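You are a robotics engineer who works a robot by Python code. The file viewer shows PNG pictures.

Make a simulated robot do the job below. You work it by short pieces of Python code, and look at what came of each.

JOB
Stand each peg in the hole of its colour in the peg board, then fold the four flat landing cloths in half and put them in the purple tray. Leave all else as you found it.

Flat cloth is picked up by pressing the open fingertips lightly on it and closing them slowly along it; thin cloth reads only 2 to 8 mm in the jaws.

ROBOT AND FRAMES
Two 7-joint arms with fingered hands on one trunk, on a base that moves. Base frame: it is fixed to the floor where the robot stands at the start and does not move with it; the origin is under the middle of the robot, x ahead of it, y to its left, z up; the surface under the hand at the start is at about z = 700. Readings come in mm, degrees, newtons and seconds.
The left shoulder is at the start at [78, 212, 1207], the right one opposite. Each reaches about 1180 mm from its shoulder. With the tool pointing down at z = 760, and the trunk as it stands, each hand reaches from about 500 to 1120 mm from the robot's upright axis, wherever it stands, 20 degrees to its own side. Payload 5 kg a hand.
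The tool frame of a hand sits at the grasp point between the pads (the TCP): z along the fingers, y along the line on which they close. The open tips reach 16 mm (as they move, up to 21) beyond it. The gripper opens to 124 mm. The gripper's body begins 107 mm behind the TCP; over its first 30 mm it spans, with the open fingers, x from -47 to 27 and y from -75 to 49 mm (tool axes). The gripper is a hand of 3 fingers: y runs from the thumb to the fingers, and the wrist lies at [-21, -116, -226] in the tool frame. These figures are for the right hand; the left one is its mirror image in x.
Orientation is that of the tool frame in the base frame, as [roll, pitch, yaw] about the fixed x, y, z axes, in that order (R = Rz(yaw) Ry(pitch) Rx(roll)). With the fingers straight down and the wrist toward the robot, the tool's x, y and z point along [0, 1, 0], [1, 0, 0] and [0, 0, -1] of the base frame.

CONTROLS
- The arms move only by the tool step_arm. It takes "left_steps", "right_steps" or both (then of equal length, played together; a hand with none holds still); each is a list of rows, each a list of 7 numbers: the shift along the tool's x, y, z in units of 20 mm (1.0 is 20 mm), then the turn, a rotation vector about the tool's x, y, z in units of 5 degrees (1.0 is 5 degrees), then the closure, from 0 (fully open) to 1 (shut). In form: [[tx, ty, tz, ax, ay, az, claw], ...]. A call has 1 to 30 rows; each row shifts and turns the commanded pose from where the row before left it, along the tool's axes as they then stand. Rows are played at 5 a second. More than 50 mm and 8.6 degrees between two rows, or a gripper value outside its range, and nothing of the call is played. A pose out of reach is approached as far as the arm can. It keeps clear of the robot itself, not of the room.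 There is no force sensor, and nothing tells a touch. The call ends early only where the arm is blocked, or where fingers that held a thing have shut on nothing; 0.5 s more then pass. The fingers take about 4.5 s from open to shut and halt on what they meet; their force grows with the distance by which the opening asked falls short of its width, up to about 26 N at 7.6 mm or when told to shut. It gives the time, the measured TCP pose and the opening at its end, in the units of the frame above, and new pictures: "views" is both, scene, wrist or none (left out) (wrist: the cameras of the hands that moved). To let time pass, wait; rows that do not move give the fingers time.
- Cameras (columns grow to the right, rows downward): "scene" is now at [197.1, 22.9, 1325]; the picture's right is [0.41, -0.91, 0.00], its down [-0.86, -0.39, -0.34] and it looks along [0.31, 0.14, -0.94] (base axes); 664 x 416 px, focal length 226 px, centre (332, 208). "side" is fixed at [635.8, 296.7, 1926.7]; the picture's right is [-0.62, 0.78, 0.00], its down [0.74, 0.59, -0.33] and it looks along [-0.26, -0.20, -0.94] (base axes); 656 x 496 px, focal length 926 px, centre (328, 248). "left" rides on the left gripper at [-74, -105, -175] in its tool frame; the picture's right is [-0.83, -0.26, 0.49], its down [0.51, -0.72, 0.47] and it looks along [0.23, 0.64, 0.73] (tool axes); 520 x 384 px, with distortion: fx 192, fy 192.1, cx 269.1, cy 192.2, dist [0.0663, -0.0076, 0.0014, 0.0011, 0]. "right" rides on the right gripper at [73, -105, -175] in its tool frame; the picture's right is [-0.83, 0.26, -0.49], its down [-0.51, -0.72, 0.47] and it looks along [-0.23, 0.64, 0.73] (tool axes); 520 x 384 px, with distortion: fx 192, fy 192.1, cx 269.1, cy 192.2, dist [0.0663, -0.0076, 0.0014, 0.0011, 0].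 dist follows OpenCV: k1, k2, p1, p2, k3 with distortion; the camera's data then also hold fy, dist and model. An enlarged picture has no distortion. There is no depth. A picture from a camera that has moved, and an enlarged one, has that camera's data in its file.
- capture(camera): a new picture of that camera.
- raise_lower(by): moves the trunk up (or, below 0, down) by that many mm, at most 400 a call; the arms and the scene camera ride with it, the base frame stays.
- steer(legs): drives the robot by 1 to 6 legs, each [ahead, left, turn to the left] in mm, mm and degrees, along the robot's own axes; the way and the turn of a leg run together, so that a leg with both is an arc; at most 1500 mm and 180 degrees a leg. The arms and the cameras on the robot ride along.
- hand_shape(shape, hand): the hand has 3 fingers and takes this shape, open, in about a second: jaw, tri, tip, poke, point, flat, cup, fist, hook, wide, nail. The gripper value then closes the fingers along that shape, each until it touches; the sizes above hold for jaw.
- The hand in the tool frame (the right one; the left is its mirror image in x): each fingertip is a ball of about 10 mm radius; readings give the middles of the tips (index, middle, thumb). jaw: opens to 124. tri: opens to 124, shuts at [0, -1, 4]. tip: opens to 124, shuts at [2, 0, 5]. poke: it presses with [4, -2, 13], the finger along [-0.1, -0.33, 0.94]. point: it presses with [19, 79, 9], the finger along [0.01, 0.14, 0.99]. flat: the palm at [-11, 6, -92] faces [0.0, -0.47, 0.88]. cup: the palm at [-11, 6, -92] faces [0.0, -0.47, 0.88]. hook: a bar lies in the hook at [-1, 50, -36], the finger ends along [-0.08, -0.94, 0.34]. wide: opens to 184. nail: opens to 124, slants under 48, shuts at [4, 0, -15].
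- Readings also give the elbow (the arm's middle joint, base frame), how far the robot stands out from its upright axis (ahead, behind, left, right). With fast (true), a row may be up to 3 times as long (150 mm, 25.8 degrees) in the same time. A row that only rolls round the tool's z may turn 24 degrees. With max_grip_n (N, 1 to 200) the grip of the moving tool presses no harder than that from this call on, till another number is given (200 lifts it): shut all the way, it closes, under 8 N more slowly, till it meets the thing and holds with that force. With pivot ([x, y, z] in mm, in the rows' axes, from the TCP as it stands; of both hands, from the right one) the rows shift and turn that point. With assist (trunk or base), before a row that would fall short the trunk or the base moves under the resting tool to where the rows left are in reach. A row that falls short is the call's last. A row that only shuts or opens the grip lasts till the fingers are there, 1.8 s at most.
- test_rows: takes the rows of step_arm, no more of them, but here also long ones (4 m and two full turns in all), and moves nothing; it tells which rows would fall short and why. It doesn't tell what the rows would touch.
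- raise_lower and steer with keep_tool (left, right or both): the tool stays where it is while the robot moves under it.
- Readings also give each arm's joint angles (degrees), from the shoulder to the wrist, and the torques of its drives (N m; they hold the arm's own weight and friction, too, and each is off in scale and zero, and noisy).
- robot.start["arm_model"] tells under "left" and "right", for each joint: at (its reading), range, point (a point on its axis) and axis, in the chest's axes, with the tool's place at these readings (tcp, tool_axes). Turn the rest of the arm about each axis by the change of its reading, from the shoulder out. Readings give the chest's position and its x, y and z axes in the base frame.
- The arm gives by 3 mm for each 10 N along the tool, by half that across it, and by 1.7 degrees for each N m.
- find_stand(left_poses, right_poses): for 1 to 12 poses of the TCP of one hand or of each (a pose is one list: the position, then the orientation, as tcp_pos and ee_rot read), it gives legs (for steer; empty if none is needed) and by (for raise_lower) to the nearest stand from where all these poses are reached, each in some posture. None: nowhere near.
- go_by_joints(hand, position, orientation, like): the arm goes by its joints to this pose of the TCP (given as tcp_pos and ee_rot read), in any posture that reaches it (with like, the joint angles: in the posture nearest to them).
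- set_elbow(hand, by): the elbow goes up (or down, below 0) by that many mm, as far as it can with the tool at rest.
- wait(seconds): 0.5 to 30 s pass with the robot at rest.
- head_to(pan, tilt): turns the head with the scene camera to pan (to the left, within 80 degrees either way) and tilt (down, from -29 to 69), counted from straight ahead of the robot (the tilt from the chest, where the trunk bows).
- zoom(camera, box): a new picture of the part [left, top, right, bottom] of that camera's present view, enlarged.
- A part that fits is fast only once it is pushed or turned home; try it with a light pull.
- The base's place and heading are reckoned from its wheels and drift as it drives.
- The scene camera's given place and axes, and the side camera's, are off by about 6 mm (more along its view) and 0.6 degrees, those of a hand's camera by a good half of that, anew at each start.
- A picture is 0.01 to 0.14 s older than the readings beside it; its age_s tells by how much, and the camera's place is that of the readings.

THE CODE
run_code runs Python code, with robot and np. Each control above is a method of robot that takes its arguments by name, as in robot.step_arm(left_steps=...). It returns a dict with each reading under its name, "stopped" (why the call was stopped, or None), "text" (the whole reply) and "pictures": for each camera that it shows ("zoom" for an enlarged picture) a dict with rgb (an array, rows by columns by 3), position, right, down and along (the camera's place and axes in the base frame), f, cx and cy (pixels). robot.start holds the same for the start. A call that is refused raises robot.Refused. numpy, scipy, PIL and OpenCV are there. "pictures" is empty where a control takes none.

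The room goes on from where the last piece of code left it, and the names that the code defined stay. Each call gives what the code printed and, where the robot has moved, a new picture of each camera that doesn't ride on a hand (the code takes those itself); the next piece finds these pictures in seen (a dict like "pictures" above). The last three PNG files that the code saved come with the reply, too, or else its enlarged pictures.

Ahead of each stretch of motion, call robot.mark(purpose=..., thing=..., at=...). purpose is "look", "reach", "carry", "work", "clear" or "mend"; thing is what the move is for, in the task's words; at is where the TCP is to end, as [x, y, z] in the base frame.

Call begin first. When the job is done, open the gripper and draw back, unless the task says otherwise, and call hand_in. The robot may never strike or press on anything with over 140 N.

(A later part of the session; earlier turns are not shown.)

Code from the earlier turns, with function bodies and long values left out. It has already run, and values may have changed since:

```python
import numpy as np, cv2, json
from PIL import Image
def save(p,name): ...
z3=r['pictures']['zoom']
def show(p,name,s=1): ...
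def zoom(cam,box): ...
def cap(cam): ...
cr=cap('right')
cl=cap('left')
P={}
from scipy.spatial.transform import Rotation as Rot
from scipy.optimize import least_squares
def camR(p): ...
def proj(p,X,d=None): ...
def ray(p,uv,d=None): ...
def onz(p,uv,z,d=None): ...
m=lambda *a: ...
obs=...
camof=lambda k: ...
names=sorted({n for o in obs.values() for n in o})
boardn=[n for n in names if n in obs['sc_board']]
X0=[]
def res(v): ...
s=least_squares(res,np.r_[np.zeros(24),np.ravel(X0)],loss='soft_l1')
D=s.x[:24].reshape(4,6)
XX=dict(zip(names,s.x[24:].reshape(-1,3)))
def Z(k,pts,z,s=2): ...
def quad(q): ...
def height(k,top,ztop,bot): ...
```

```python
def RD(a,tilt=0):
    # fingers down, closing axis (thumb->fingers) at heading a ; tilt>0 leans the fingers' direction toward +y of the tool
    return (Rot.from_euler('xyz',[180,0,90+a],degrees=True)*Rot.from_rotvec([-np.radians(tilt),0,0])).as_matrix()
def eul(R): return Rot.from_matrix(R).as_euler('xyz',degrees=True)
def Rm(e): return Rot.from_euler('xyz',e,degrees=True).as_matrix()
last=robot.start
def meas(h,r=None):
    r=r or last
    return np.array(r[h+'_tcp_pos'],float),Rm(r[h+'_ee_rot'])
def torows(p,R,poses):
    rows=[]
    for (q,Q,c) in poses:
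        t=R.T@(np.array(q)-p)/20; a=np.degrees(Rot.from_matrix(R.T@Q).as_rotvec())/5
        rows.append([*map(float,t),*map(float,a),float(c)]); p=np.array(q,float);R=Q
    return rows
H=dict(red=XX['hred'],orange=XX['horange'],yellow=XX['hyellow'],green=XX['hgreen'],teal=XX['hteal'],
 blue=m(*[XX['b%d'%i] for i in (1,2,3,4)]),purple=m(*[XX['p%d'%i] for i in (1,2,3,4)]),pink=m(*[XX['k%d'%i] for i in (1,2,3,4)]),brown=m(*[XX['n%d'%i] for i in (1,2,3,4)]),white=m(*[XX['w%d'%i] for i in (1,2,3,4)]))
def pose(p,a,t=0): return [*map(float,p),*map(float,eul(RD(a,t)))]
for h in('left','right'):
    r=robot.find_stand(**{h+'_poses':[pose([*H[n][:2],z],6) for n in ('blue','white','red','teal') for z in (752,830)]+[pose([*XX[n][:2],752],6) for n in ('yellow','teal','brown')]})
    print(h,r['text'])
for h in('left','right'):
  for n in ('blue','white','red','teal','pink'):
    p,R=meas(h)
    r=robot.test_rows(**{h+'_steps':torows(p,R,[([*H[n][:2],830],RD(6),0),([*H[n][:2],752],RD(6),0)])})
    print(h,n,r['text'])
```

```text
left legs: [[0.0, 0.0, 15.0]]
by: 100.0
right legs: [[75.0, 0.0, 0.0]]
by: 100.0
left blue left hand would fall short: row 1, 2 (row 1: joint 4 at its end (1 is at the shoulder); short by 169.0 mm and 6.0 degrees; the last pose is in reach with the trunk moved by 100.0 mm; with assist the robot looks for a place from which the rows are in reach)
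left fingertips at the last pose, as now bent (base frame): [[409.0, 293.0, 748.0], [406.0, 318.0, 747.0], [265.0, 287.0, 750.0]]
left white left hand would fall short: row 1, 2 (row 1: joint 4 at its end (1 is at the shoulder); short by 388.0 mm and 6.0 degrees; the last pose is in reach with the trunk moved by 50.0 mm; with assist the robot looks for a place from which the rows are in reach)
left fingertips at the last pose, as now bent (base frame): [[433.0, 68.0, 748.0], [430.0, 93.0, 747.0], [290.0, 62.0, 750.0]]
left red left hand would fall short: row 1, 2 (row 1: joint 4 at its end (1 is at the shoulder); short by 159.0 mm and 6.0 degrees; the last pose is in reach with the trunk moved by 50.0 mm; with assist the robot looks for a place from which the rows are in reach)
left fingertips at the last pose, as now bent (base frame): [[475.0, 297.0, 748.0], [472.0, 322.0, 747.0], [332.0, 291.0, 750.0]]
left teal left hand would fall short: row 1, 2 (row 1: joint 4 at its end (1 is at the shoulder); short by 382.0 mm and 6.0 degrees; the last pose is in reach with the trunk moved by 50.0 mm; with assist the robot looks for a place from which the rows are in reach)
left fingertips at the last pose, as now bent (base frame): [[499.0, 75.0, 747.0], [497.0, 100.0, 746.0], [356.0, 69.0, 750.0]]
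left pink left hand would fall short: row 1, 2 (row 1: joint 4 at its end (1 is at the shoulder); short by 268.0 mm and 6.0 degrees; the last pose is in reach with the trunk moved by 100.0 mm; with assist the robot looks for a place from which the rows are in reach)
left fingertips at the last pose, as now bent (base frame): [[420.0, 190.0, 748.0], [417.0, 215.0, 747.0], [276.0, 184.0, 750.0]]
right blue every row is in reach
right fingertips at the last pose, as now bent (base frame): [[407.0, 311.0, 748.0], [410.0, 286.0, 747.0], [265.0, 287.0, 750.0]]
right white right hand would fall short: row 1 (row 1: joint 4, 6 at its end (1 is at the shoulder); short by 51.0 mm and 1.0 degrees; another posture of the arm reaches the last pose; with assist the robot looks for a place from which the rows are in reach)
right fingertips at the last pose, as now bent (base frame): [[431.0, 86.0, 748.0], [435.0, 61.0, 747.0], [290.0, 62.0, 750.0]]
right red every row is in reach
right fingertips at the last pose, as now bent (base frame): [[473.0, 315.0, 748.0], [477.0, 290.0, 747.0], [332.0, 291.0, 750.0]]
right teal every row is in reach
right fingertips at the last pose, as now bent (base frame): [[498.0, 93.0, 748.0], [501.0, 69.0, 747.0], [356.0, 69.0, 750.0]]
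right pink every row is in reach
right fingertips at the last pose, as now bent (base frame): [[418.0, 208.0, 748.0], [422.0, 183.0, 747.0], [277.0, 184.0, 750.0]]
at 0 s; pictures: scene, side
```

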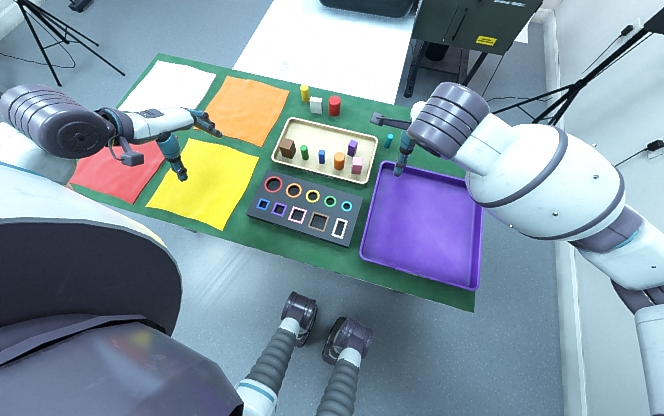

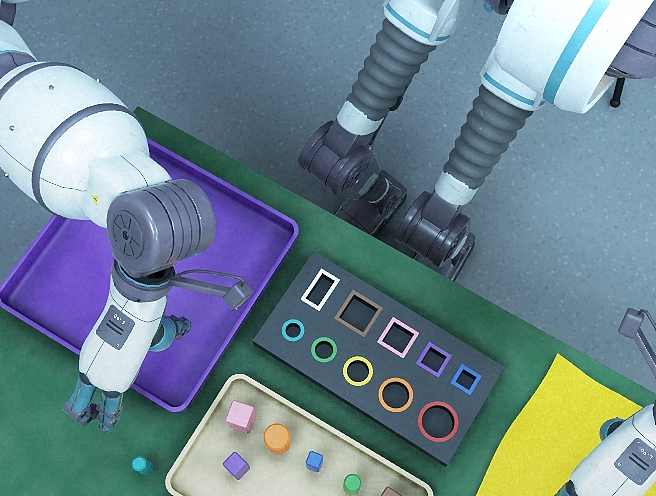

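```python
src=r'''
from scipy.ndimage import map_coordinates, gaussian_filter
from scipy.spatial import ConvexHull
def prep(p,sig=0.7):
    if '_f' not in p: p['_f']=np.stack([gaussian_filter(p['rgb'][:,:,c].astype(float),sig) for c in range(3)],2)
    return p['_f']
def samp(img,uv):
    sh=uv.shape[:-1]; u=uv[...,0].ravel()-.5; v=uv[...,1].ravel()-.5
    return np.stack([map_coordinates(img[:,:,c],[v,u],order=1,mode='nearest') for c in range(3)],1).reshape(*sh,3)
def chroma(c):
    c=np.asarray(c,float); return c/(c.sum(-1,keepdims=True)+25)
def hue_sat(c):
    c=np.asarray(c,np.float32).reshape(-1,1,3)/255; h=cv2.cvtColor(c,cv2.COLOR_RGB2HSV).reshape(-1,3); return h
HUE=dict(red=(356,18,.35),orange=(27,14,.3),yellow=(55,14,.3),green=(130,22,.3),teal=(186,16,.3),blue=(215,16,.3),purple=(262,20,.3),pink=(325,32,.10),brown=(20,26,.15))
def iscol(c,n):
    sh=c.shape[:-1]; h=hue_sat(c)
    if n=='white': ok=(h[:,1]<.25)&(h[:,2]>.42)
    else:
        a,w,s=HUE[n]; ok=(np.abs((h[:,0]-a+180)%360-180)<w)&(h[:,1]>s)&(h[:,2]>.12)
    return ok.reshape(sh)
def search(p,uv,nr,rng,col=None,thr=5):
    # nr points out of the coloured area
    img=prep(p); Hh,W=img.shape[:2]; ts=np.arange(-rng-3,rng+3.01,.25)
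    S=samp(img,uv[:,None,:]+ts[None,:,None]*nr[:,None,:])
    ch=chroma(S)*300
    g=np.zeros(S.shape[:2]); g[:,2:-2]=np.sqrt(((S[:,4:]-S[:,:-4])**2).sum(2)/3+((ch[:,4:]-ch[:,:-4])**2).sum(2))
    pk=np.zeros(g.shape,bool); pk[:,1:-1]=(g[:,1:-1]>=g[:,2:])&(g[:,1:-1]>g[:,:-2])
    pk&=(np.abs(ts)<=rng)[None]&(g>thr)
    if col is not None:
        ic=iscol(S,col); pk&=np.roll(ic,7,1)
        if col not in('green','white'): pk&=~np.roll(ic,-11,1)
    sc=np.where(pk,g*np.exp(-.5*(ts/rng)**2)[None],0); j=sc.argmax(1); ok=sc.max(1)>0
    j=np.clip(j,1,len(ts)-2); i=np.arange(len(uv)); a,b,c=g[i,j-1],g[i,j],g[i,j+1]
    t=ts[j]+.25*np.clip(.5*(a-c)/(a-2*b+c-1e-9),-.5,.5)
    ok&=(uv[:,0]>4)&(uv[:,0]<W-4)&(uv[:,1]>4)&(uv[:,1]<Hh-4)
    return uv+t[:,None]*nr,ok
def outline(sz,N=48):
    # returns 2d pts and outward normals
    if len(sz)==1:
        a=np.arange(N)*2*np.pi/N; n=np.c_[np.cos(a),np.sin(a)]; return n*sz[0]/2,n
    t=np.linspace(-.8,.8,N//4); o=np.ones_like(t); z=0*t
    q=np.r_[np.c_[o,t],np.c_[-o,t],np.c_[t,o],np.c_[t,-o]]*np.array(sz)/2
    return q,np.r_[np.c_[o,z],np.c_[-o,z],np.c_[z,o],np.c_[z,-o]]
def Rz2(a): a=np.radians(a); return np.array([[np.cos(a),-np.sin(a)],[np.sin(a),np.cos(a)]])
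def ring(n,c,sz,yaw,z,w=5.):
    q,nn=outline(sz); q2,nn2=outline([s+2*w for s in sz]); R=Rz2(yaw)
    Q=np.r_[q,q2]@R.T+np.array(c)[:2]; N=np.r_[-nn,nn2]@R.T
    return np.c_[Q,np.full(len(Q),z)],np.c_[N,np.zeros(len(N))]
def imnorm(p,X,N,d):
    T=np.cross(N,[0,0,1.]); uv=proj(p,X,d); t=proj(p,X+T*.5,d)-uv; n=np.c_[t[:,1],-t[:,0]]; n/=np.linalg.norm(n,axis=1)[:,None]
    s=np.sign(((proj(p,X+N*.5,d)-uv)*n).sum(1)); return uv,n*s[:,None]
def pegverts(sz,h):
    if len(sz)==1:
        a=np.arange(48)*2*np.pi/48; n=np.c_[np.cos(a),np.sin(a)]; r=sz[0]/2; c=2.
        return np.concatenate([np.c_[n*rr,np.full(48,z)] for rr,z in((r-c,0),(r,c),(r,h-c),(r-c,h))])
    c=1.2; V=[]
    for sx in(-1,1):
        for sy in(-1,1):
            for sz_ in(-1,1):
                for k in range(3):
                    e=np.array([sz[0]/2-c,sz[1]/2-c,h/2-c]); e[k]+=c; V.append(e*[sx,sy,sz_]+[0,0,h/2])
    return np.array(V)
def pegR(q): return (Rot.from_rotvec(np.radians([q[3],q[4],0]))*Rot.from_euler('z',q[5],degrees=True)).as_matrix()
def pegX(q,sz,h): return pegverts(sz,h)@pegR(q).T+q[:3]
def sil(p,d,V,step=2.):
    uv=proj(p,V,d); hv=ConvexHull(uv).vertices; I=[];J=[];T=[];N=[]; acc=0
    for i,j in zip(hv,np.roll(hv,-1)):
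        e=uv[j]-uv[i]; L=np.linalg.norm(e)
        while acc<L:
            I.append(i);J.append(j);T.append(acc/L);N.append([e[1]/L,-e[0]/L]); acc+=step
        acc-=L
    return np.array(I),np.array(J),np.array(T)[:,None],np.array(N)
def fitpeg(n,views,q0,sig,sz=None,h=None,free_size=False,rngs=(5,3,2,1.5,1.5),zmin=None):
    # views: [(pic,d)]; q = bottom centre xyz, tilt x, tilt y, yaw
    sz=np.array(SZ[n] if sz is None else sz,float); h=PH if h is None else h
    v0=np.r_[q0,sz,h]; sg=np.r_[sig,[3 if free_size else 1e-3]*(len(sz)+1)]; v=v0.copy()
    Vf=lambda v: pegX(v[:6],v[6:-1],v[-1])
    for rg in rngs:
        obs=[]
        for p,d in views:
            V=Vf(v); I,J,T,N=sil(p,d,V); X=V[I]*(1-T)+V[J]*T; uv=proj(p,X,d)
            ppm=np.linalg.norm(proj(p,X[:1]+camR(p)[:,0],d)-uv[:1])
            e,ok=search(p,uv,N,max(rg*ppm,2),n)
            if zmin is not None: ok&=X[:,2]>zmin
            if p.get('_mask') is not None: ok&=p['_mask'](X,uv)
            obs.append((p,d,I[ok],J[ok],T[ok],N[ok],e[ok]))
        def f(w):
            V=Vf(v0+w*sg); r=[]
            for p,d,I,J,T,N,e in obs:
                if len(I): r.append(((proj(p,V[I]*(1-T)+V[J]*T,d)-e)*N).sum(1)/.7)
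            return np.concatenate(r+[np.zeros(0)])
        def g(w):
            r=f(w); k=max(1.,rg/1.5); r=np.sign(r)*k*np.sqrt(np.log1p((r/k)**2))*.5
            return np.r_[r,w]
        s=least_squares(g,(v-v0)/sg,diff_step=None,method='lm'); v=v0+s.x*sg
    r=f(s.x); cov=np.linalg.inv(s.jac.T@s.jac)
    return dict(q=v[:6],sz=v[6:-1],h=v[-1],sd=(np.sqrt(np.diag(cov))*sg)[:6],inl=(int((abs(r)<1.5).sum()),len(r)),obs=obs,V=Vf(v))
def overlay(items,name,S=420,extra=None):
    # items: (pic,d,V,edgepts)
    tiles=[]
    for p,d,V,e in items:
        uv=proj(p,V,d); c=(uv.min(0)+uv.max(0))/2; w=(uv.max(0)-uv.min(0)).max()*.95+8; k=S/(2*w)
        M=np.array([[k,0,-(c[0]-w-.5)*k-.5],[0,k,-(c[1]-w-.5)*k-.5]]); im=cv2.warpAffine(np.ascontiguousarray(p['rgb'].astype(np.uint8)),M,(S,S),flags=cv2.INTER_CUBIC)
        tf=lambda a:(a-(c-w))*k-.5
        hv=ConvexHull(uv).vertices; cv2.polylines(im,[(tf(uv[hv])*16).astype(np.int32)],True,(255,255,255),1,cv2.LINE_AA,4)
        if e is not None:
            for a in tf(e): cv2.circle(im,(int(a[0]),int(a[1])),1,(255,0,255),-1)
        if extra is not None:
            for a in tf(proj(p,extra,d)): cv2.circle(im,(int(a[0]),int(a[1])),1,(0,255,0),-1)
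        tiles.append(im)
    nc=min(len(tiles),4 if S<400 else 3)
    while len(tiles)%nc: tiles.append(np.zeros_like(tiles[0]))
    Image.fromarray(np.vstack([np.hstack(tiles[i:i+nc]) for i in range(0,len(tiles),nc)])).save(name)
def items(F): return [(o[0],o[1],F['V'],o[6]) for o in F['obs']]
'''
exec(src)
HS=dict(red=[42.],orange=[35.3],yellow=[29.4],green=[23.6],teal=[20.4],blue=[19.8]*2,purple=[24.8]*2,pink=[31.3]*2,brown=[38.2]*2,white=[42.3,20.4])
BY=6.2;BZ=730.6
for n in H:
    c=H[n][:2].copy(); sz=np.array(HS[n]); yaw=BY; w=5
    for it in range(3):
        ob=[]
        for k in('sc_board','sd_board'):
            X,N=ring(n,c,sz,yaw,BZ,w); uv,nr=imnorm(P[k],X,N,D[camof(k)]); e,ok=search(P[k],uv,nr,2.5); ob.append((k,nr,e,ok))
        def f(v):
            X,N=ring(n,v[:2],v[4:],v[2] if len(sz)>1 else BY,BZ,v[3])
            return np.concatenate([((proj(P[k],X,D[camof(k)])-e)*nr).sum(1)[ok] for k,nr,e,ok in ob])
        s=least_squares(f,np.r_[c,yaw,w,sz],loss='soft_l1',f_scale=.4); c=s.x[:2];yaw=s.x[2];w=s.x[3];sz=s.x[4:]
    print(n,np.round(s.x,2).tolist(),round(np.std(s.fun),2)); H[n]=np.r_[c,BZ]; HS[n]=list(sz+w-5)
```

```text
red [404.45, 299.53, -2288.2, 20.07, 171.0] 1.44
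orange [410.81, 235.48, -458.86, -12.69, -91.44] 0.23
yellow [417.02, 178.2, 2723.27, -5.44, 31.23] 0.64
green [422.83, 125.41, 4128.89, 40.8, 203.79] 1.34
teal [448.25, 76.01, 218.26, -6.13, -15.79] 0.0
blue [337.18, 294.63, 6.22, 4.87, 20.13, 20.07] 0.27
purple [342.48, 246.13, 6.2, 4.89, 25.0, 25.03] 0.26
pink [348.36, 191.62, 6.17, 4.83, 31.26, 31.25] 0.24
brown [354.98, 130.18, 6.24, 4.77, 38.21, 38.19] 0.28
white [361.5, 69.76, 6.29, 4.91, 42.19, 20.2] 0.23
at 0 s; pictures: none, as the robot has not moved
```

```python
SZ=dict(red=[39.5],orange=[33.3],yellow=[27.3],green=[21.8],teal=[18.],blue=[16.2]*2,purple=[21.4]*2,pink=[28.]*2,brown=[34.3]*2,white=[18.3,39.3])
YW=dict(blue=17,purple=-4.5,pink=19.8,brown=4,white=14); PH=52.
PG={};it_=[]
for n in SZ:
    ks=[k for k in('sc_tray','sc_far','sd_pegs','l_pegs','r_pegs') if n in obs[k] and not(n=='teal' and k=='sc_far')]
    F=fitpeg(n,[(P[k],D[camof(k)]) for k in ks],np.r_[XX[n][:2],XX[n][2]-52,0,0,YW.get(n,0)],[3,3,3,.01,.01,5 if n in YW else .01],free_size=True,rngs=(3,2,1.5,1.5))
    PG[n]=F; print(n,F['q'],F['sz'],round(F['h'],1),F['inl']); it_+=items(F)[:2]
overlay(it_,'a.png',300)
```

```text
red [742.7 253.2 703.9  -0.   -0.   -0. ] [39.3] 55.5 (327, 345)
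orange [551.1 153.1 706.9  -0.   -0.    0. ] [32.6] 54.8 (449, 450)
yellow [752.5 368.2 703.    0.   -0.    0. ] [26.9] 55.3 (225, 245)
green [535.6 261.7 707.1   0.   -0.   -0. ] [21.6] 55.0 (231, 234)
teal [683.2  40.7 703.7   0.    0.   -0. ] [17.7] 54.8 (194, 208)
blue [543.3 207.5 707.8   0.   -0.   17.5] [17.1 17.2] 53.6 (230, 238)
purple [609.  134.1 707.8   0.   -0.   -4.5] [22.4 22. ] 53.7 (254, 260)
pink [558.7  98.9 706.9  -0.    0.   20.9] [28.3 27.4] 54.0 (387, 420)
brown [527.8 315.9 707.6   0.   -0.    4.3] [34.6 35.1] 54.6 (223, 231)
white [721.4 310.1 703.9  -0.   -0.   13.2] [17.4 39.6] 54.1 (276, 293)
at 0 s; pictures: a.png
```

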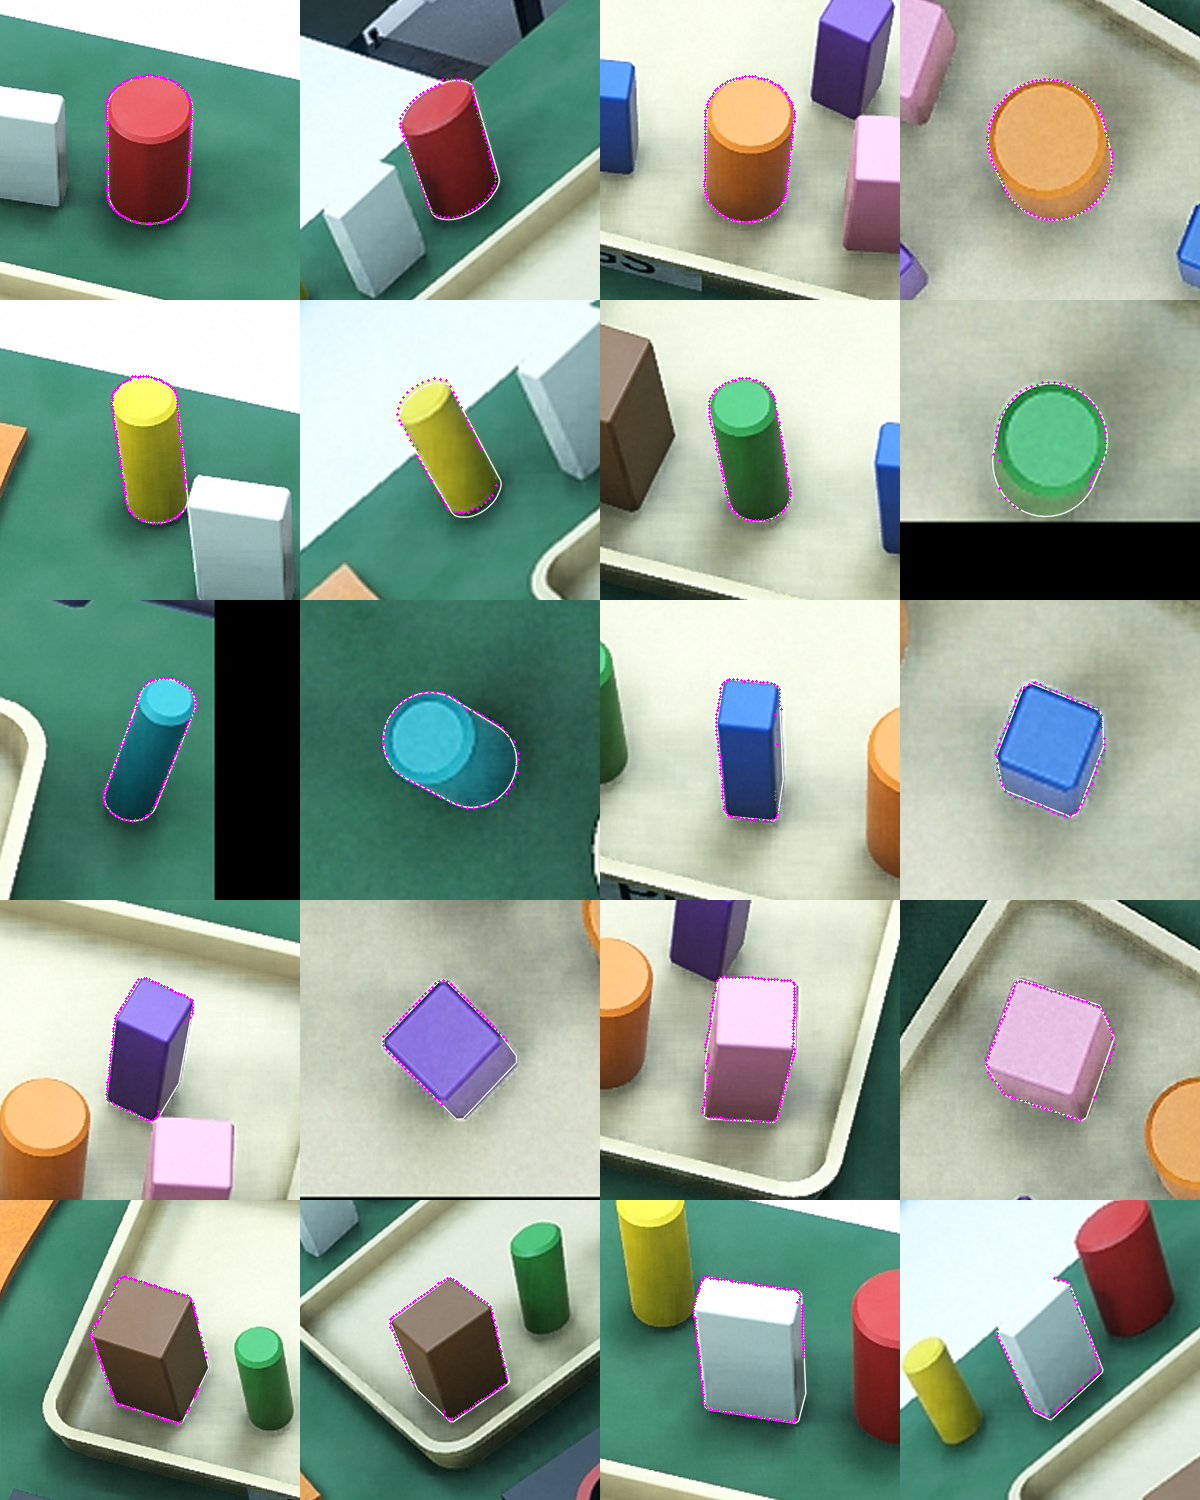

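```python
for n,d0 in dict(red=42.,orange=35.3,yellow=29.4,green=23.6,teal=20.4).items():
    c=XX['h'+n][:2].copy(); sz=np.array([d0]); w=5
    for it in range(3):
        ob=[]
        for k in('sc_board','sd_board'):
            X,N=ring(n,c,sz,BY,BZ,w); uv,nr=imnorm(P[k],X,N,D[camof(k)]); e,ok=search(P[k],uv,nr,2.5); ob.append((k,nr,e,ok))
        def f(v):
            X,N=ring(n,v[:2],v[3:],BY,BZ,v[2])
            return np.concatenate([((proj(P[k],X,D[camof(k)])-e)*nr).sum(1)[ok] for k,nr,e,ok in ob])
        s=least_squares(f,np.r_[c,w,sz],loss='soft_l1',f_scale=.4); c=s.x[:2];w=s.x[2];sz=s.x[3:]
    print(n,np.round(s.x,2).tolist(),round(np.std(s.fun),2)); H[n]=np.r_[c,BZ]; HS[n]=list(sz+w-5)
print(HS)
PH=55.
SZ=dict(red=[39.2],orange=[32.6],yellow=[26.8],green=[21.4],teal=[17.6],blue=[17.1]*2,purple=[22.1]*2,pink=[28.1]*2,brown=[35.]*2,white=[17.3,39.3])
for n in SZ:
    ks=[k for k in('sc_tray','sc_far','sd_pegs','l_pegs','r_pegs') if n in obs[k] and not(n=='teal' and k=='sc_far')]
    q=PG[n]['q'].copy(); q[2]=703.7 if q[2]<705 else 707.2
    F=fitpeg(n,[(P[k],D[camof(k)]) for k in ks],q,[3,3,.2,.01,.01,5 if n in YW else .01],rngs=(1.5,1.5)); PG[n]=F; print(n,F['q'])
p,R=meas('right')
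for n,a in [('white',96),('white',6),('brown',6),('brown',96),('pink',6),('teal',30),('green',6),('green',30),('blue',6)]:
    r=robot.test_rows(right_steps=torows(p,R,[([560,200,830],RD(10),0),([*H[n][:2],825],RD(a),0),([*H[n][:2],750],RD(a),0)]))
    print(n,a,r['text'].split('\n')[0])
r=robot.test_rows(right_steps=torows(p,R,[([752,368,830],RD(40),0),([752,368,748],RD(40),0),([721,310,748],RD(13),0)]));print(r['text'])
```

```text
red [403.96, 298.89, 4.96, 41.92] 0.25
orange [410.81, 235.49, 4.87, 35.1] 0.23
yellow [417.03, 178.01, 4.9, 29.17] 0.21
green [422.72, 125.49, 4.81, 24.17] 0.23
teal [427.96, 76.96, 4.85, 20.14] 0.21
{'red': [np.float64(41.88354337928137)], 'orange': [np.float64(34.965102038359646)], 'yellow': [np.float64(29.065189715419258)], 'green': [np.float64(23.979006858243377)], 'teal': [np.float64(19.988783168746398)], 'blue': [np.float64(20.004945553227014), np.float64(19.940792692651215)], 'purple': [np.float64(24.89065408152959), np.float64(24.920061248930864)], 'pink': [np.float64(31.088137803953543), np.float64(31.075327345680805)], 'brown': [np.float64(37.97248454447563), np.float64(37.95500658011189)], 'white': [np.float64(42.103887266345936), np.float64(20.10767803559836)]}
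red [743.2 253.4 703.8  -0.    0.   -0. ]
orange [551.  153.1 706.9  -0.   -0.    0. ]
yellow [752.2 368.  703.6   0.    0.    0. ]
green [535.6 261.7 707.2   0.   -0.   -0. ]
teal [683.2  40.7 703.7   0.    0.   -0. ]
blue [543.3 207.5 707.1   0.   -0.   17.2]
purple [609.  134.1 707.    0.   -0.   -4.4]
pink [558.5  98.9 706.9  -0.   -0.   20.5]
brown [527.9 315.9 707.2   0.   -0.    4.4]
white [721.2 310.  703.6   0.   -0.   12.9]
white 96 every row is in reach
white 6 right hand would fall short: row 2 (row 2: joint 4, 6 at its end (1 is at the shoulder); short by 20.0 mm and 0.0 degrees; another posture of the arm reaches the last pose; with assist the robot looks for a place from which the rows are in reach)
brown 6 every row is in reach
brown 96 every row is in reach
pink 6 every row is in reach
teal 30 every row is in reach
green 6 every row is in reach
green 30 every row is in reach
blue 6 every row is in reach
every row is in reach
right fingertips at the last pose, as now bent (base frame): [[788.0, 335.0, 744.0], [795.0, 311.0, 743.0], [651.0, 294.0, 746.0]]
at 0 s; pictures: scene, side
```

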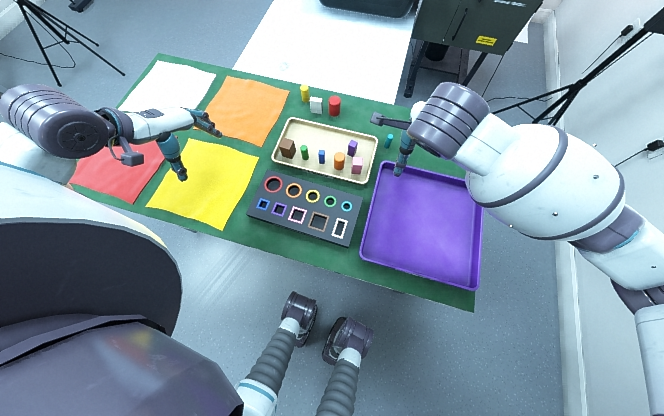

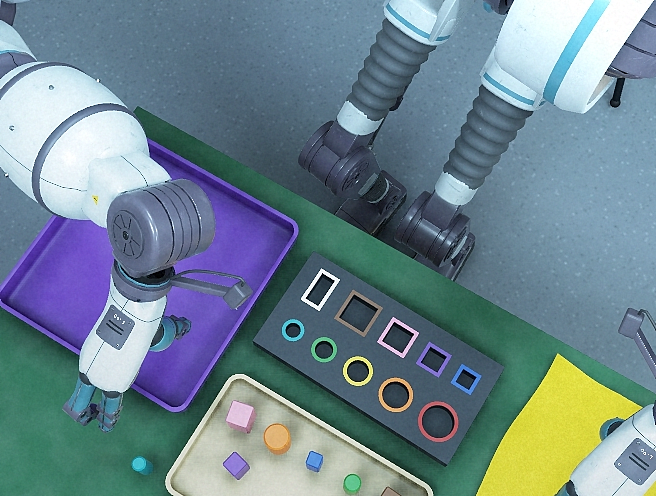

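```python
src2=r'''
from scipy.spatial.transform import Slerp
def cl_(w): return float(np.clip(1-w/124.,0,1))
def plan(p,R,c0,wps,v=38.,w=7.5,rnd=25.,nmin=1,acc=14.,vend=None):
    # wps: [(pos,R,claw)] ; a rounded path with a speed ramp; returns poses per row
    Ps=np.array([p]+[a[0] for a in wps],float); Rs=Rot.from_matrix(np.array([R]+[a[1] for a in wps])); Cs=np.array([c0]+[a[2] for a in wps],float)
    L=[max(np.linalg.norm(Ps[i+1]-Ps[i]),np.degrees((Rs[i].inv()*Rs[i+1]).magnitude())*v/w,1e-3) for i in range(len(wps))]
    S=np.r_[0,np.cumsum(L)]; tot=S[-1]
    n=max(nmin,1); ve=acc if vend is None else vend
    while True:
        k=np.arange(n); st=np.minimum(np.minimum(v,acc*(k+1)),ve+(n-1-k)*min(acc,ve*1.2))
        if st.sum()>=tot: break
        n+=1
    ss=np.cumsum(st)/st.sum()*tot; sl=Slerp(S,Rs); out=[]
    for s in ss:
        s=min(s,tot); r=min(rnd,s,tot-s); u=s+np.linspace(-r,r,9)
        out.append((np.array([np.interp(u,S,Ps[:,j]).mean() for j in range(3)]),sl(s).as_matrix(),float(np.interp(s,S,Cs))))
    return out
def state(r):
    for h in('left','right'):
        p,R=meas(h,r); print(h,p,np.array(r[h+'_ee_rot']),'w',r[h+'_grip_width'],'err',p-CMD[h][0],np.degrees(Rot.from_matrix(R@CMD[h][1].T).as_rotvec()))
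    print('t',r['time_s'],'stopped',r['stopped'])
def play(quiet=False,**kw):
    global last
    hs=[h for h in('left','right') if kw.get(h)]; ps={h:list(kw.pop(h)) for h in hs}
    for h in('left','right'): kw.pop(h,None)
    n=max(len(x) for x in ps.values())
    for h in hs: ps[h]+=[ps[h][-1]]*(n-len(ps[h]))
    for i in range(0,n,30):
        a={h+'_steps':torows(CMD[h][0],CMD[h][1],ps[h][i:i+30]) for h in hs}
        r=robot.step_arm(**a,**kw); last=r
        for h in hs: q=ps[h][i:i+30][-1]; CMD[h]=[np.array(q[0],float),q[1],q[2]]
        if r['stopped']:
            print(r['text']); raise RuntimeError('stopped: '+str(r['stopped']))
    if not quiet: state(r)
    return r
def pl(h,wps,**k): return plan(*CMD[h],wps,**k)
def chk(**kw):
    r=robot.test_rows(**{h+'_steps':torows(CMD[h][0],CMD[h][1],ps[:30]) for h,ps in kw.items()}); t=[l for l in r['text'].split('\n') if 'fingertips at' not in l]; print('test',t); return 'short' not in r['text']
'''
exec(src2)
CMD={h:[*meas(h),0.] for h in('left','right')}
def goff(n):
    r=SZ[n][0]/2
    if len(SZ[n])==1: return np.array([-3.,(r+10-np.sqrt((r+10)**2-12.25**2))/2-.5,0])
    return np.array([-3.,0,0])
Rg=RD(30); g=np.r_[PG['red']['q'][:2],790]-Rg@goff('red')
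pr=pl('right',[(g+[-15,-25,30],Rg,cl_(66)),(g,Rg,cl_(66))],nmin=12,vend=8)
pll=pl('left',[([440,530,840],RD(-45),0)],nmin=10)
if chk(left=pll) and chk(right=pr):
    robot.mark(purpose='reach',thing='red peg',at=list(map(float,g)))
    r=play(left=pll,right=pr); print(r['right_fingertips'],r['chest position'])
    show(cap('right'),'a.png',2); show(cap('left'),'b.png',2)
```

```text
test ['every row is in reach']
test ['every row is in reach']
left [439.5 530.5 839.7] [-179.9   -0.1   45.1] w 123.6 err [-0.5  0.5 -0.3] [0.1 0.  0.1]
right [741.  255.9 790.8] [180.   -0.1 120.2] w 65.2 err [0.  0.3 0.8] [0.1 0.1 0.2]
t 3.0 stopped None
[[8.3, 42.2, 4.6], [-15.1, 41.8, 5.0], [-0.4, -44.4, 4.1]] [60.7, -0.1, 1216.5]
at 3 s; pictures: scene, side, a.png, b.png
```

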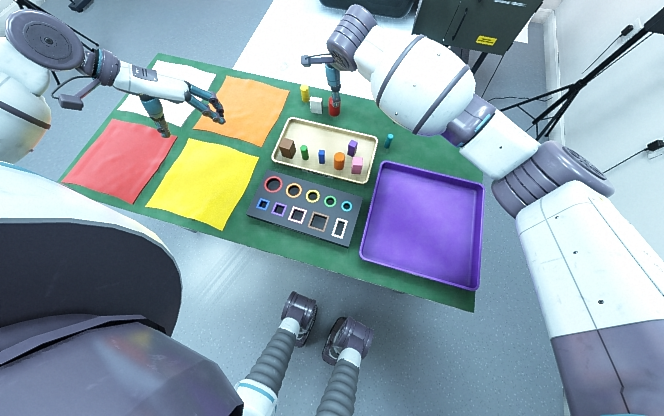

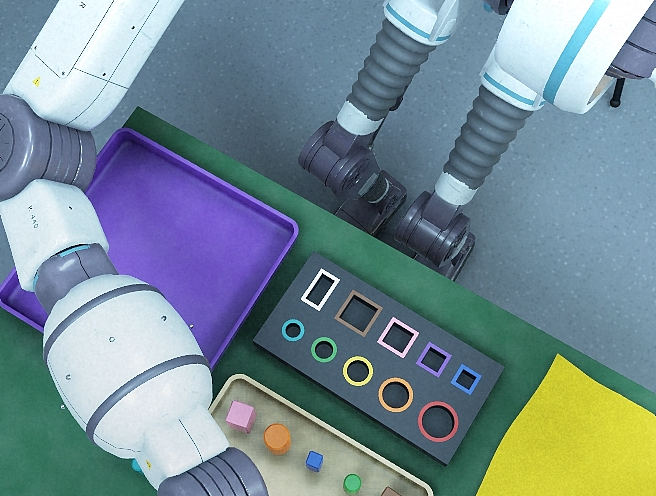

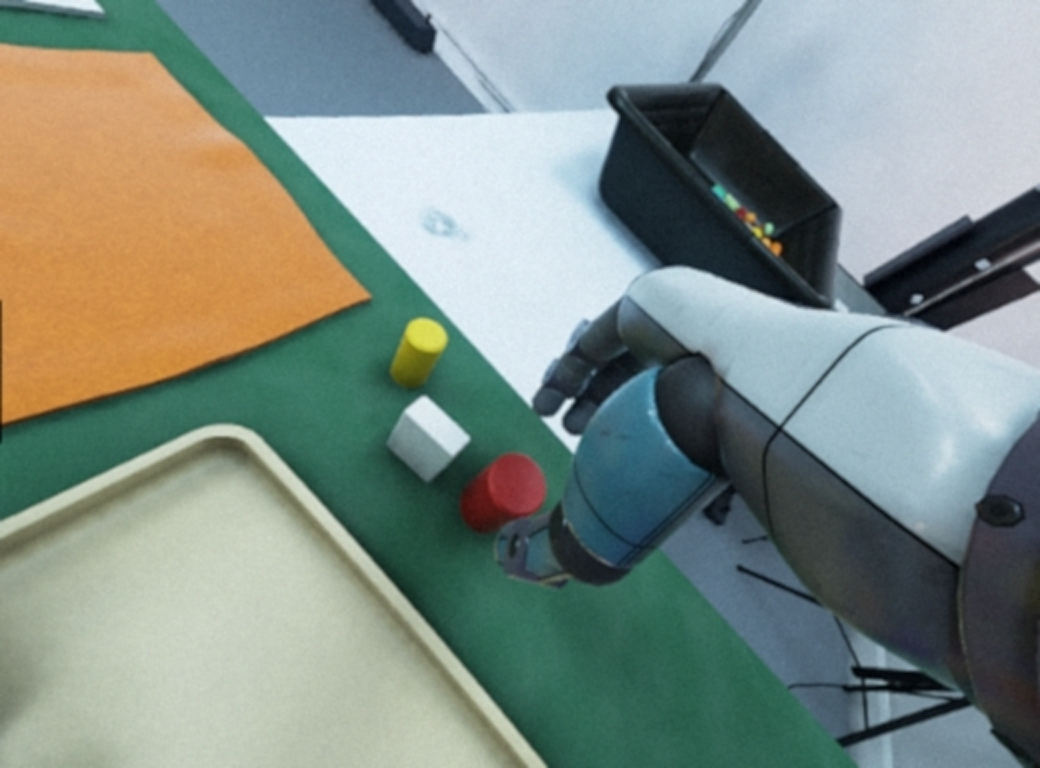

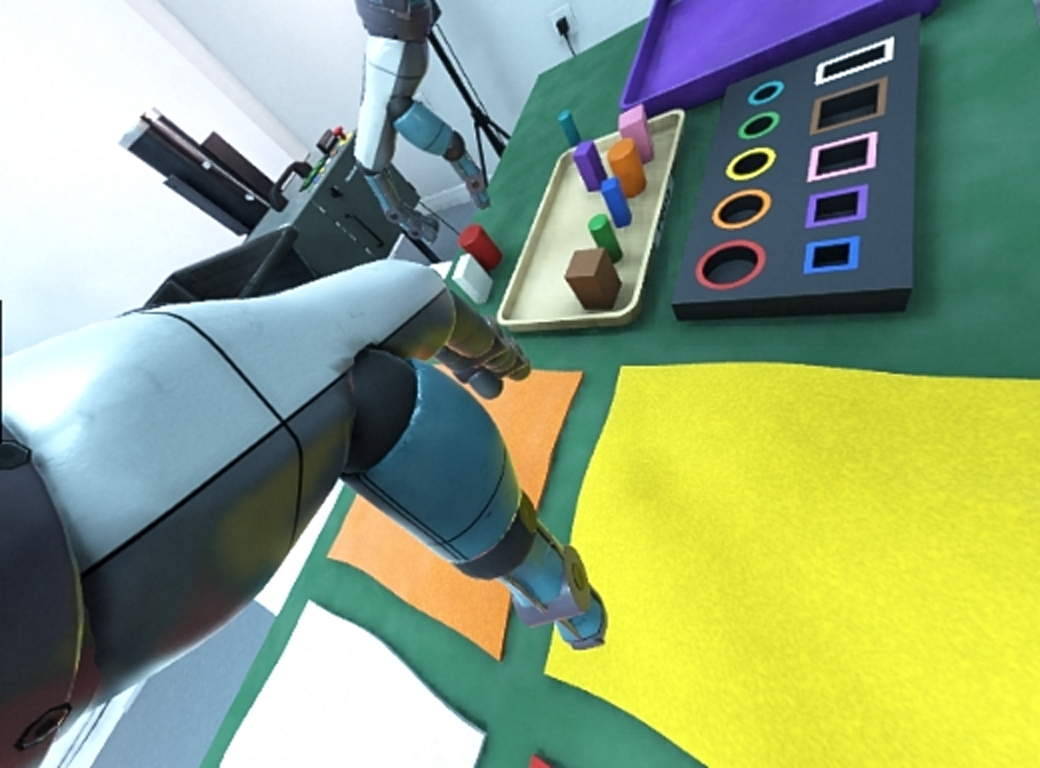

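```python
src3=r'''
def fitcam(pics,d0,holes=(),pegs=(),sig=(3,3,3,.4,.4,.4),rngs=(5,3,1.5,1.),pq=None):
    d0=np.array(d0,float); sg=np.array(sig,float); d=d0.copy()
    for rg in rngs:
        ob=[]
        for p in pics:
            for n in holes:
                X,N=ring(n,H[n],HS[n],BY,BZ); uv,nr=imnorm(p,X,N,d); ppm=np.linalg.norm(proj(p,X[:1]+camR(p)[:,0],d)-uv[:1])
                e,ok=search(p,uv,nr,max(rg*ppm,1.5),n); ob.append((p,X[ok],nr[ok],e[ok]))
            for n in pegs:
                V=pegX(PG[n]['q'],SZ[n],PH); I,J,T,N=sil(p,d,V,3.); X=V[I]*(1-T)+V[J]*T; uv=proj(p,X,d); ppm=np.linalg.norm(proj(p,X[:1]+camR(p)[:,0],d)-uv[:1])
                e,ok=search(p,uv,N,max(rg*ppm,1.5),n); ob.append((p,X[ok],N[ok],e[ok]))
        ob=[(p,)+tuple(np.concatenate([o[j] for o in ob if o[0] is p]) for j in(1,2,3)) for p in pics]
        f=lambda w: np.concatenate([((proj(p,X,d0+w*sg)-e)*nr).sum(1)/.7 for p,X,nr,e in ob if len(X)]+[np.zeros(0)])
        def g(w):
            r=f(w); k=max(1.,rg); return np.r_[np.sign(r)*k*np.sqrt(np.log1p((r/k)**2))*.5,w]
        s=least_squares(g,(d-d0)/sg,method='lm'); d=d0+s.x*sg
    r=f(s.x); return d,(int((abs(r)<1.5).sum()),len(r))
def zoomat(cam,X,mm,base=None):
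    base=base or cap(cam); d=DC[cam]; X=np.array(X,float); uv=proj(base,X,d)[0]; R=camR(base)
    w=max(np.abs(proj(base,X+mm*R[:,:2].T,d)-uv).max(),1); Hh,W=base['rgb'].shape[:2]
    hh=max(w,Hh/12); ww=max(w,W/12)
    b=[max(uv[0]-ww,0),max(uv[1]-hh,0),min(uv[0]+ww,W),min(uv[1]+hh,Hh)]
    return zoom(cam,[int(round(x)) for x in b])
def tips(h,r=None):
    r=r or last; p,R=meas(h,r); return np.array(r[h+'_fingertips'])@R.T+p
def drawtips(p,d,T,name,s=2,extra=None):
    im=cv2.resize(p['rgb'].astype(np.uint8),None,fx=s,fy=s,interpolation=cv2.INTER_CUBIC)
    c,_=ray(p,[0,0],d)
    for t in T:
        v=(t-c)/np.linalg.norm(t-c); a=np.cross(v,[0,0,1]); a/=np.linalg.norm(a); b=np.cross(v,a); th=np.linspace(0,6.283,30)[:,None]
        uv=proj(p,t+10*(a*np.cos(th)+b*np.sin(th)),d)*s-.5; cv2.polylines(im,[(uv*16).astype(np.int32)],True,(255,0,0),1,cv2.LINE_AA,4)
    if extra is not None:
        for a in proj(p,extra,d)*s: cv2.circle(im,(int(a[0]),int(a[1])),1,(255,0,255),-1)
    if name: Image.fromarray(im).save(name)
    return im
'''
exec(src3)
DC=dict(scene=D[0].copy(),side=D[1].copy(),left=D[2].copy(),right=D[3].copy())
l1=zoom('left',[325,0,480,165]); l2=zoom('left',[215,45,350,170])
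dl,inl=fitcam([l1,l2],DC['left'],holes=list(H),pegs=['brown','green','blue','orange','purple','pink','teal','red'],rngs=(6,4,2,1.5,1)); print(np.round(dl,2).tolist(),inl); DC['left']=dl
l3=zoomat('left',CMD['right'][0],70); s3=zoomat('scene',CMD['right'][0],70); r3=zoom('right',[180,140,330,300])
dr,inl=fitcam([r3],DC['right'],pegs=['red','white','yellow']); print(np.round(dr,2).tolist(),inl)
V=pegX(PG['red']['q'],SZ['red'],PH)
drawtips(l3,dl,tips('right'),'a.png',extra=V); drawtips(s3,DC['scene'],tips('right'),'b.png',extra=V); drawtips(r3,DC['right'],tips('right'),'c.png',extra=V)
```

```text
[4.6, 0.18, 2.32, -0.23, 0.54, -0.03] (1374, 1381)
[1.89, -1.03, -1.36, -0.17, 0.13, 0.33] (221, 237)
at 3 s; pictures: a.png, b.png, c.png
```

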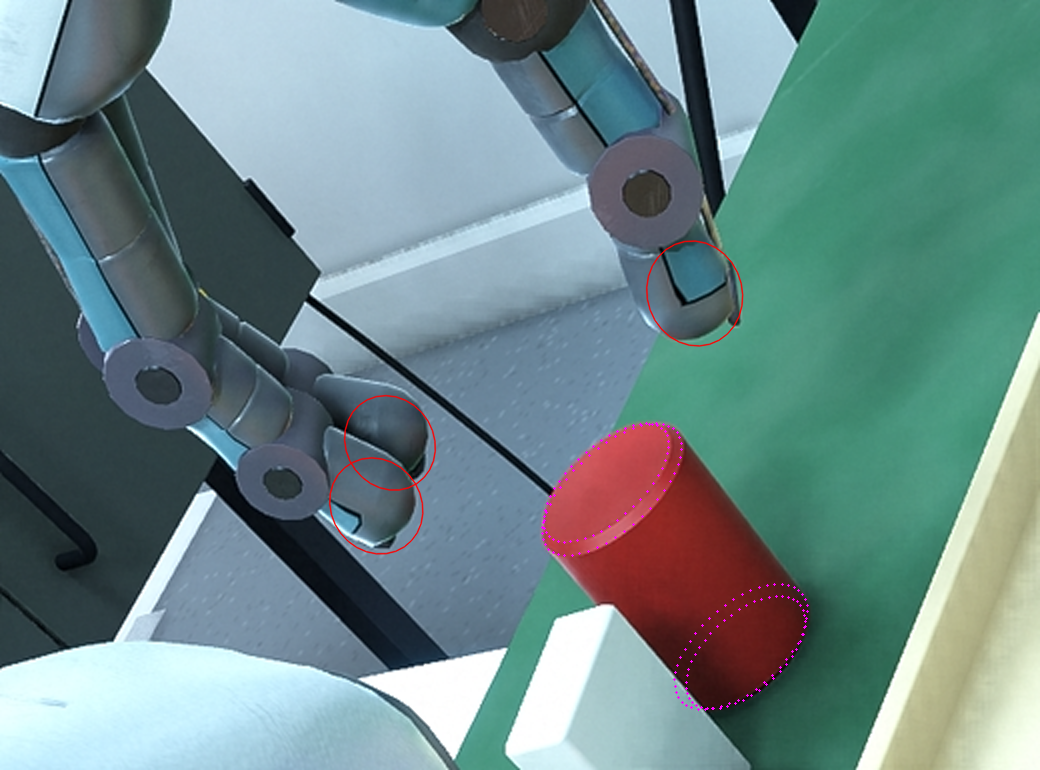

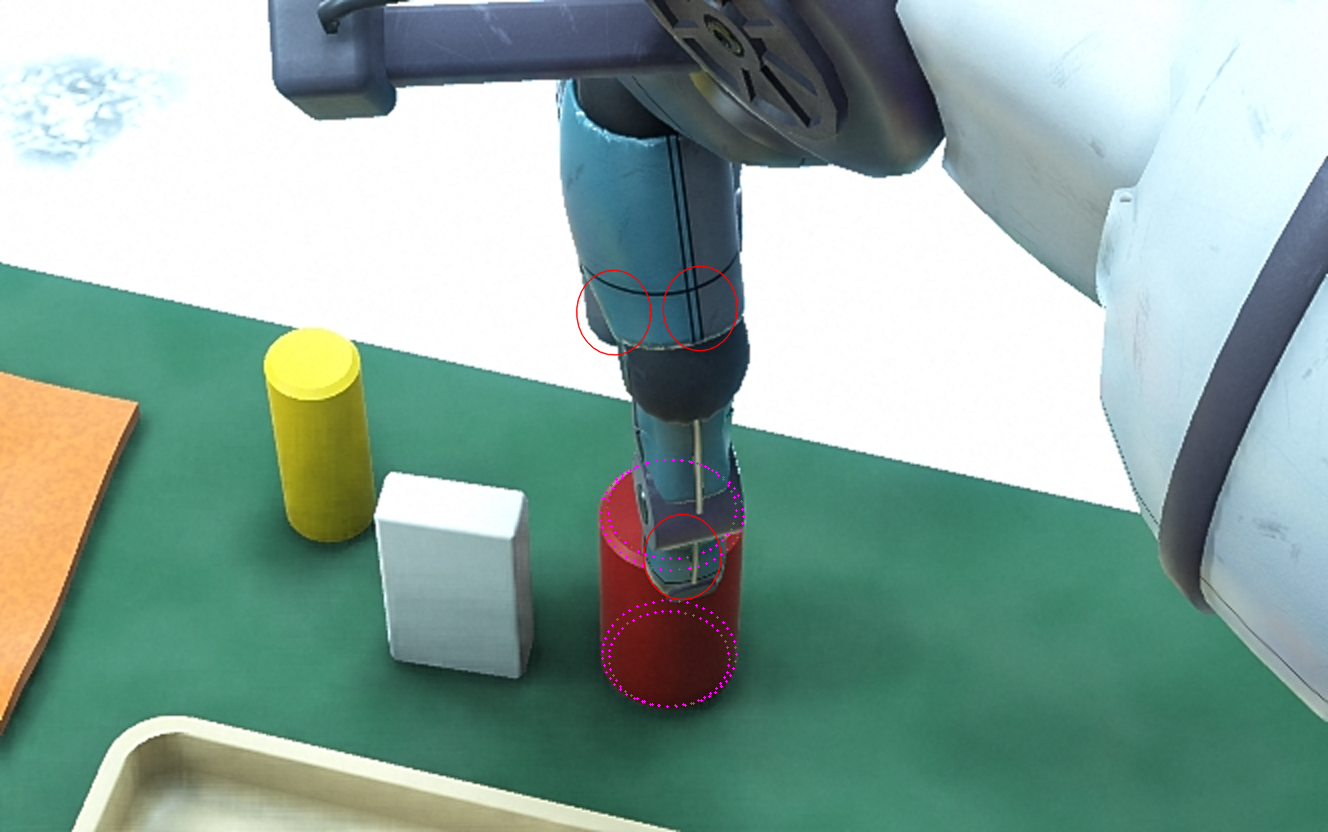

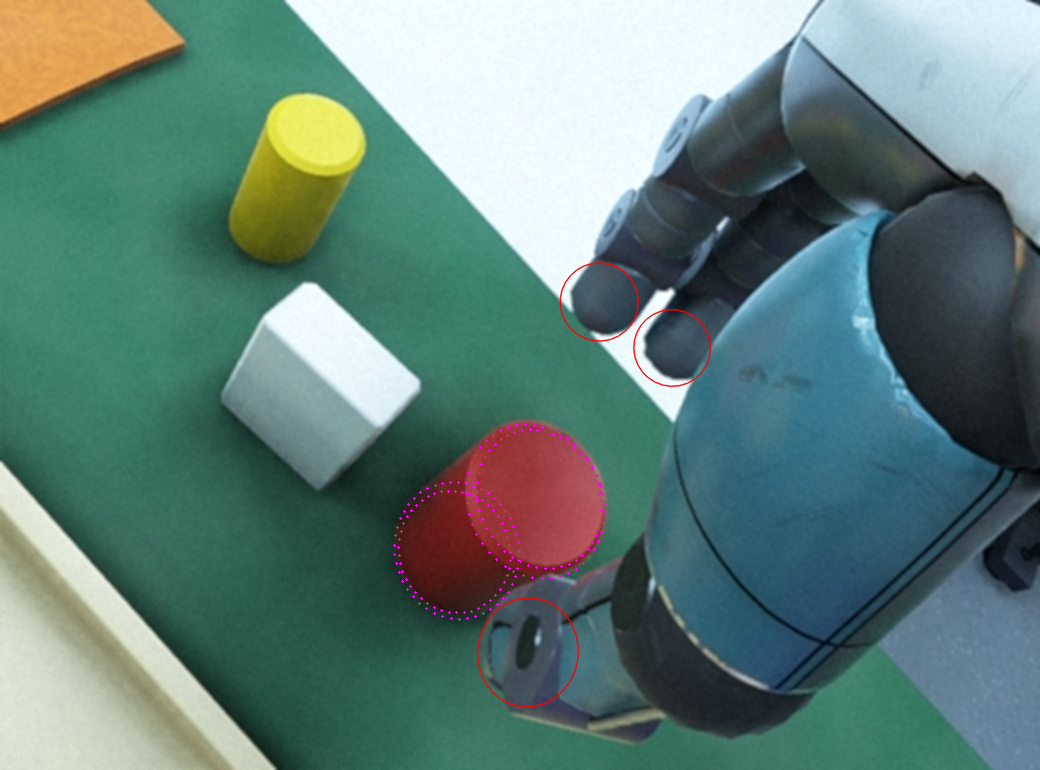

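```python
Rg=RD(30); g=np.r_[PG['red']['q'][:2],752.5]-Rg@(goff('red')+[-.3,.7,0])
robot.mark(purpose='reach',thing='red peg',at=list(map(float,g)))
ps=pl('right',[(g,Rg,cl_(52))],vend=6,nmin=5)
play(right=ps,max_grip_n=8)
r=play(right=[(g,Rg,1.)]); print(r['right_fingertips'])
l3=zoomat('left',CMD['right'][0],70); r3=zoom('right',[200,170,330,300])
drawtips(l3,DC['left'],tips('right'),'a.png',extra=V); drawtips(r3,DC['right'],tips('right'),'c.png',extra=V)
```

```text
left [439.5 530.6 839.6] [-179.8   -0.1   45.1] w 123.6 err [-0.5  0.6 -0.4] [0.2 0.1 0.1]
right [740.1 255.7 752.9] [180.   -0.1 120.2] w 51.9 err [-0.1  0.2  0.4] [0.1 0.1 0.2]
t 4.5 stopped None
left [439.5 530.5 839.6] [-179.9   -0.1   45.1] w 123.6 err [-0.5  0.5 -0.4] [0.1 0.  0.1]
right [739.9 255.7 752.9] [180.   -0.2 120.2] w 30.7 err [-0.3  0.2  0.4] [0.2 0.1 0.2]
t 6.2 stopped None
[[9.4, 25.3, 4.5], [-14.6, 23.9, 4.8], [-0.5, -28.2, 3.5]]
at 6 s; pictures: scene, side, a.png, c.png
```

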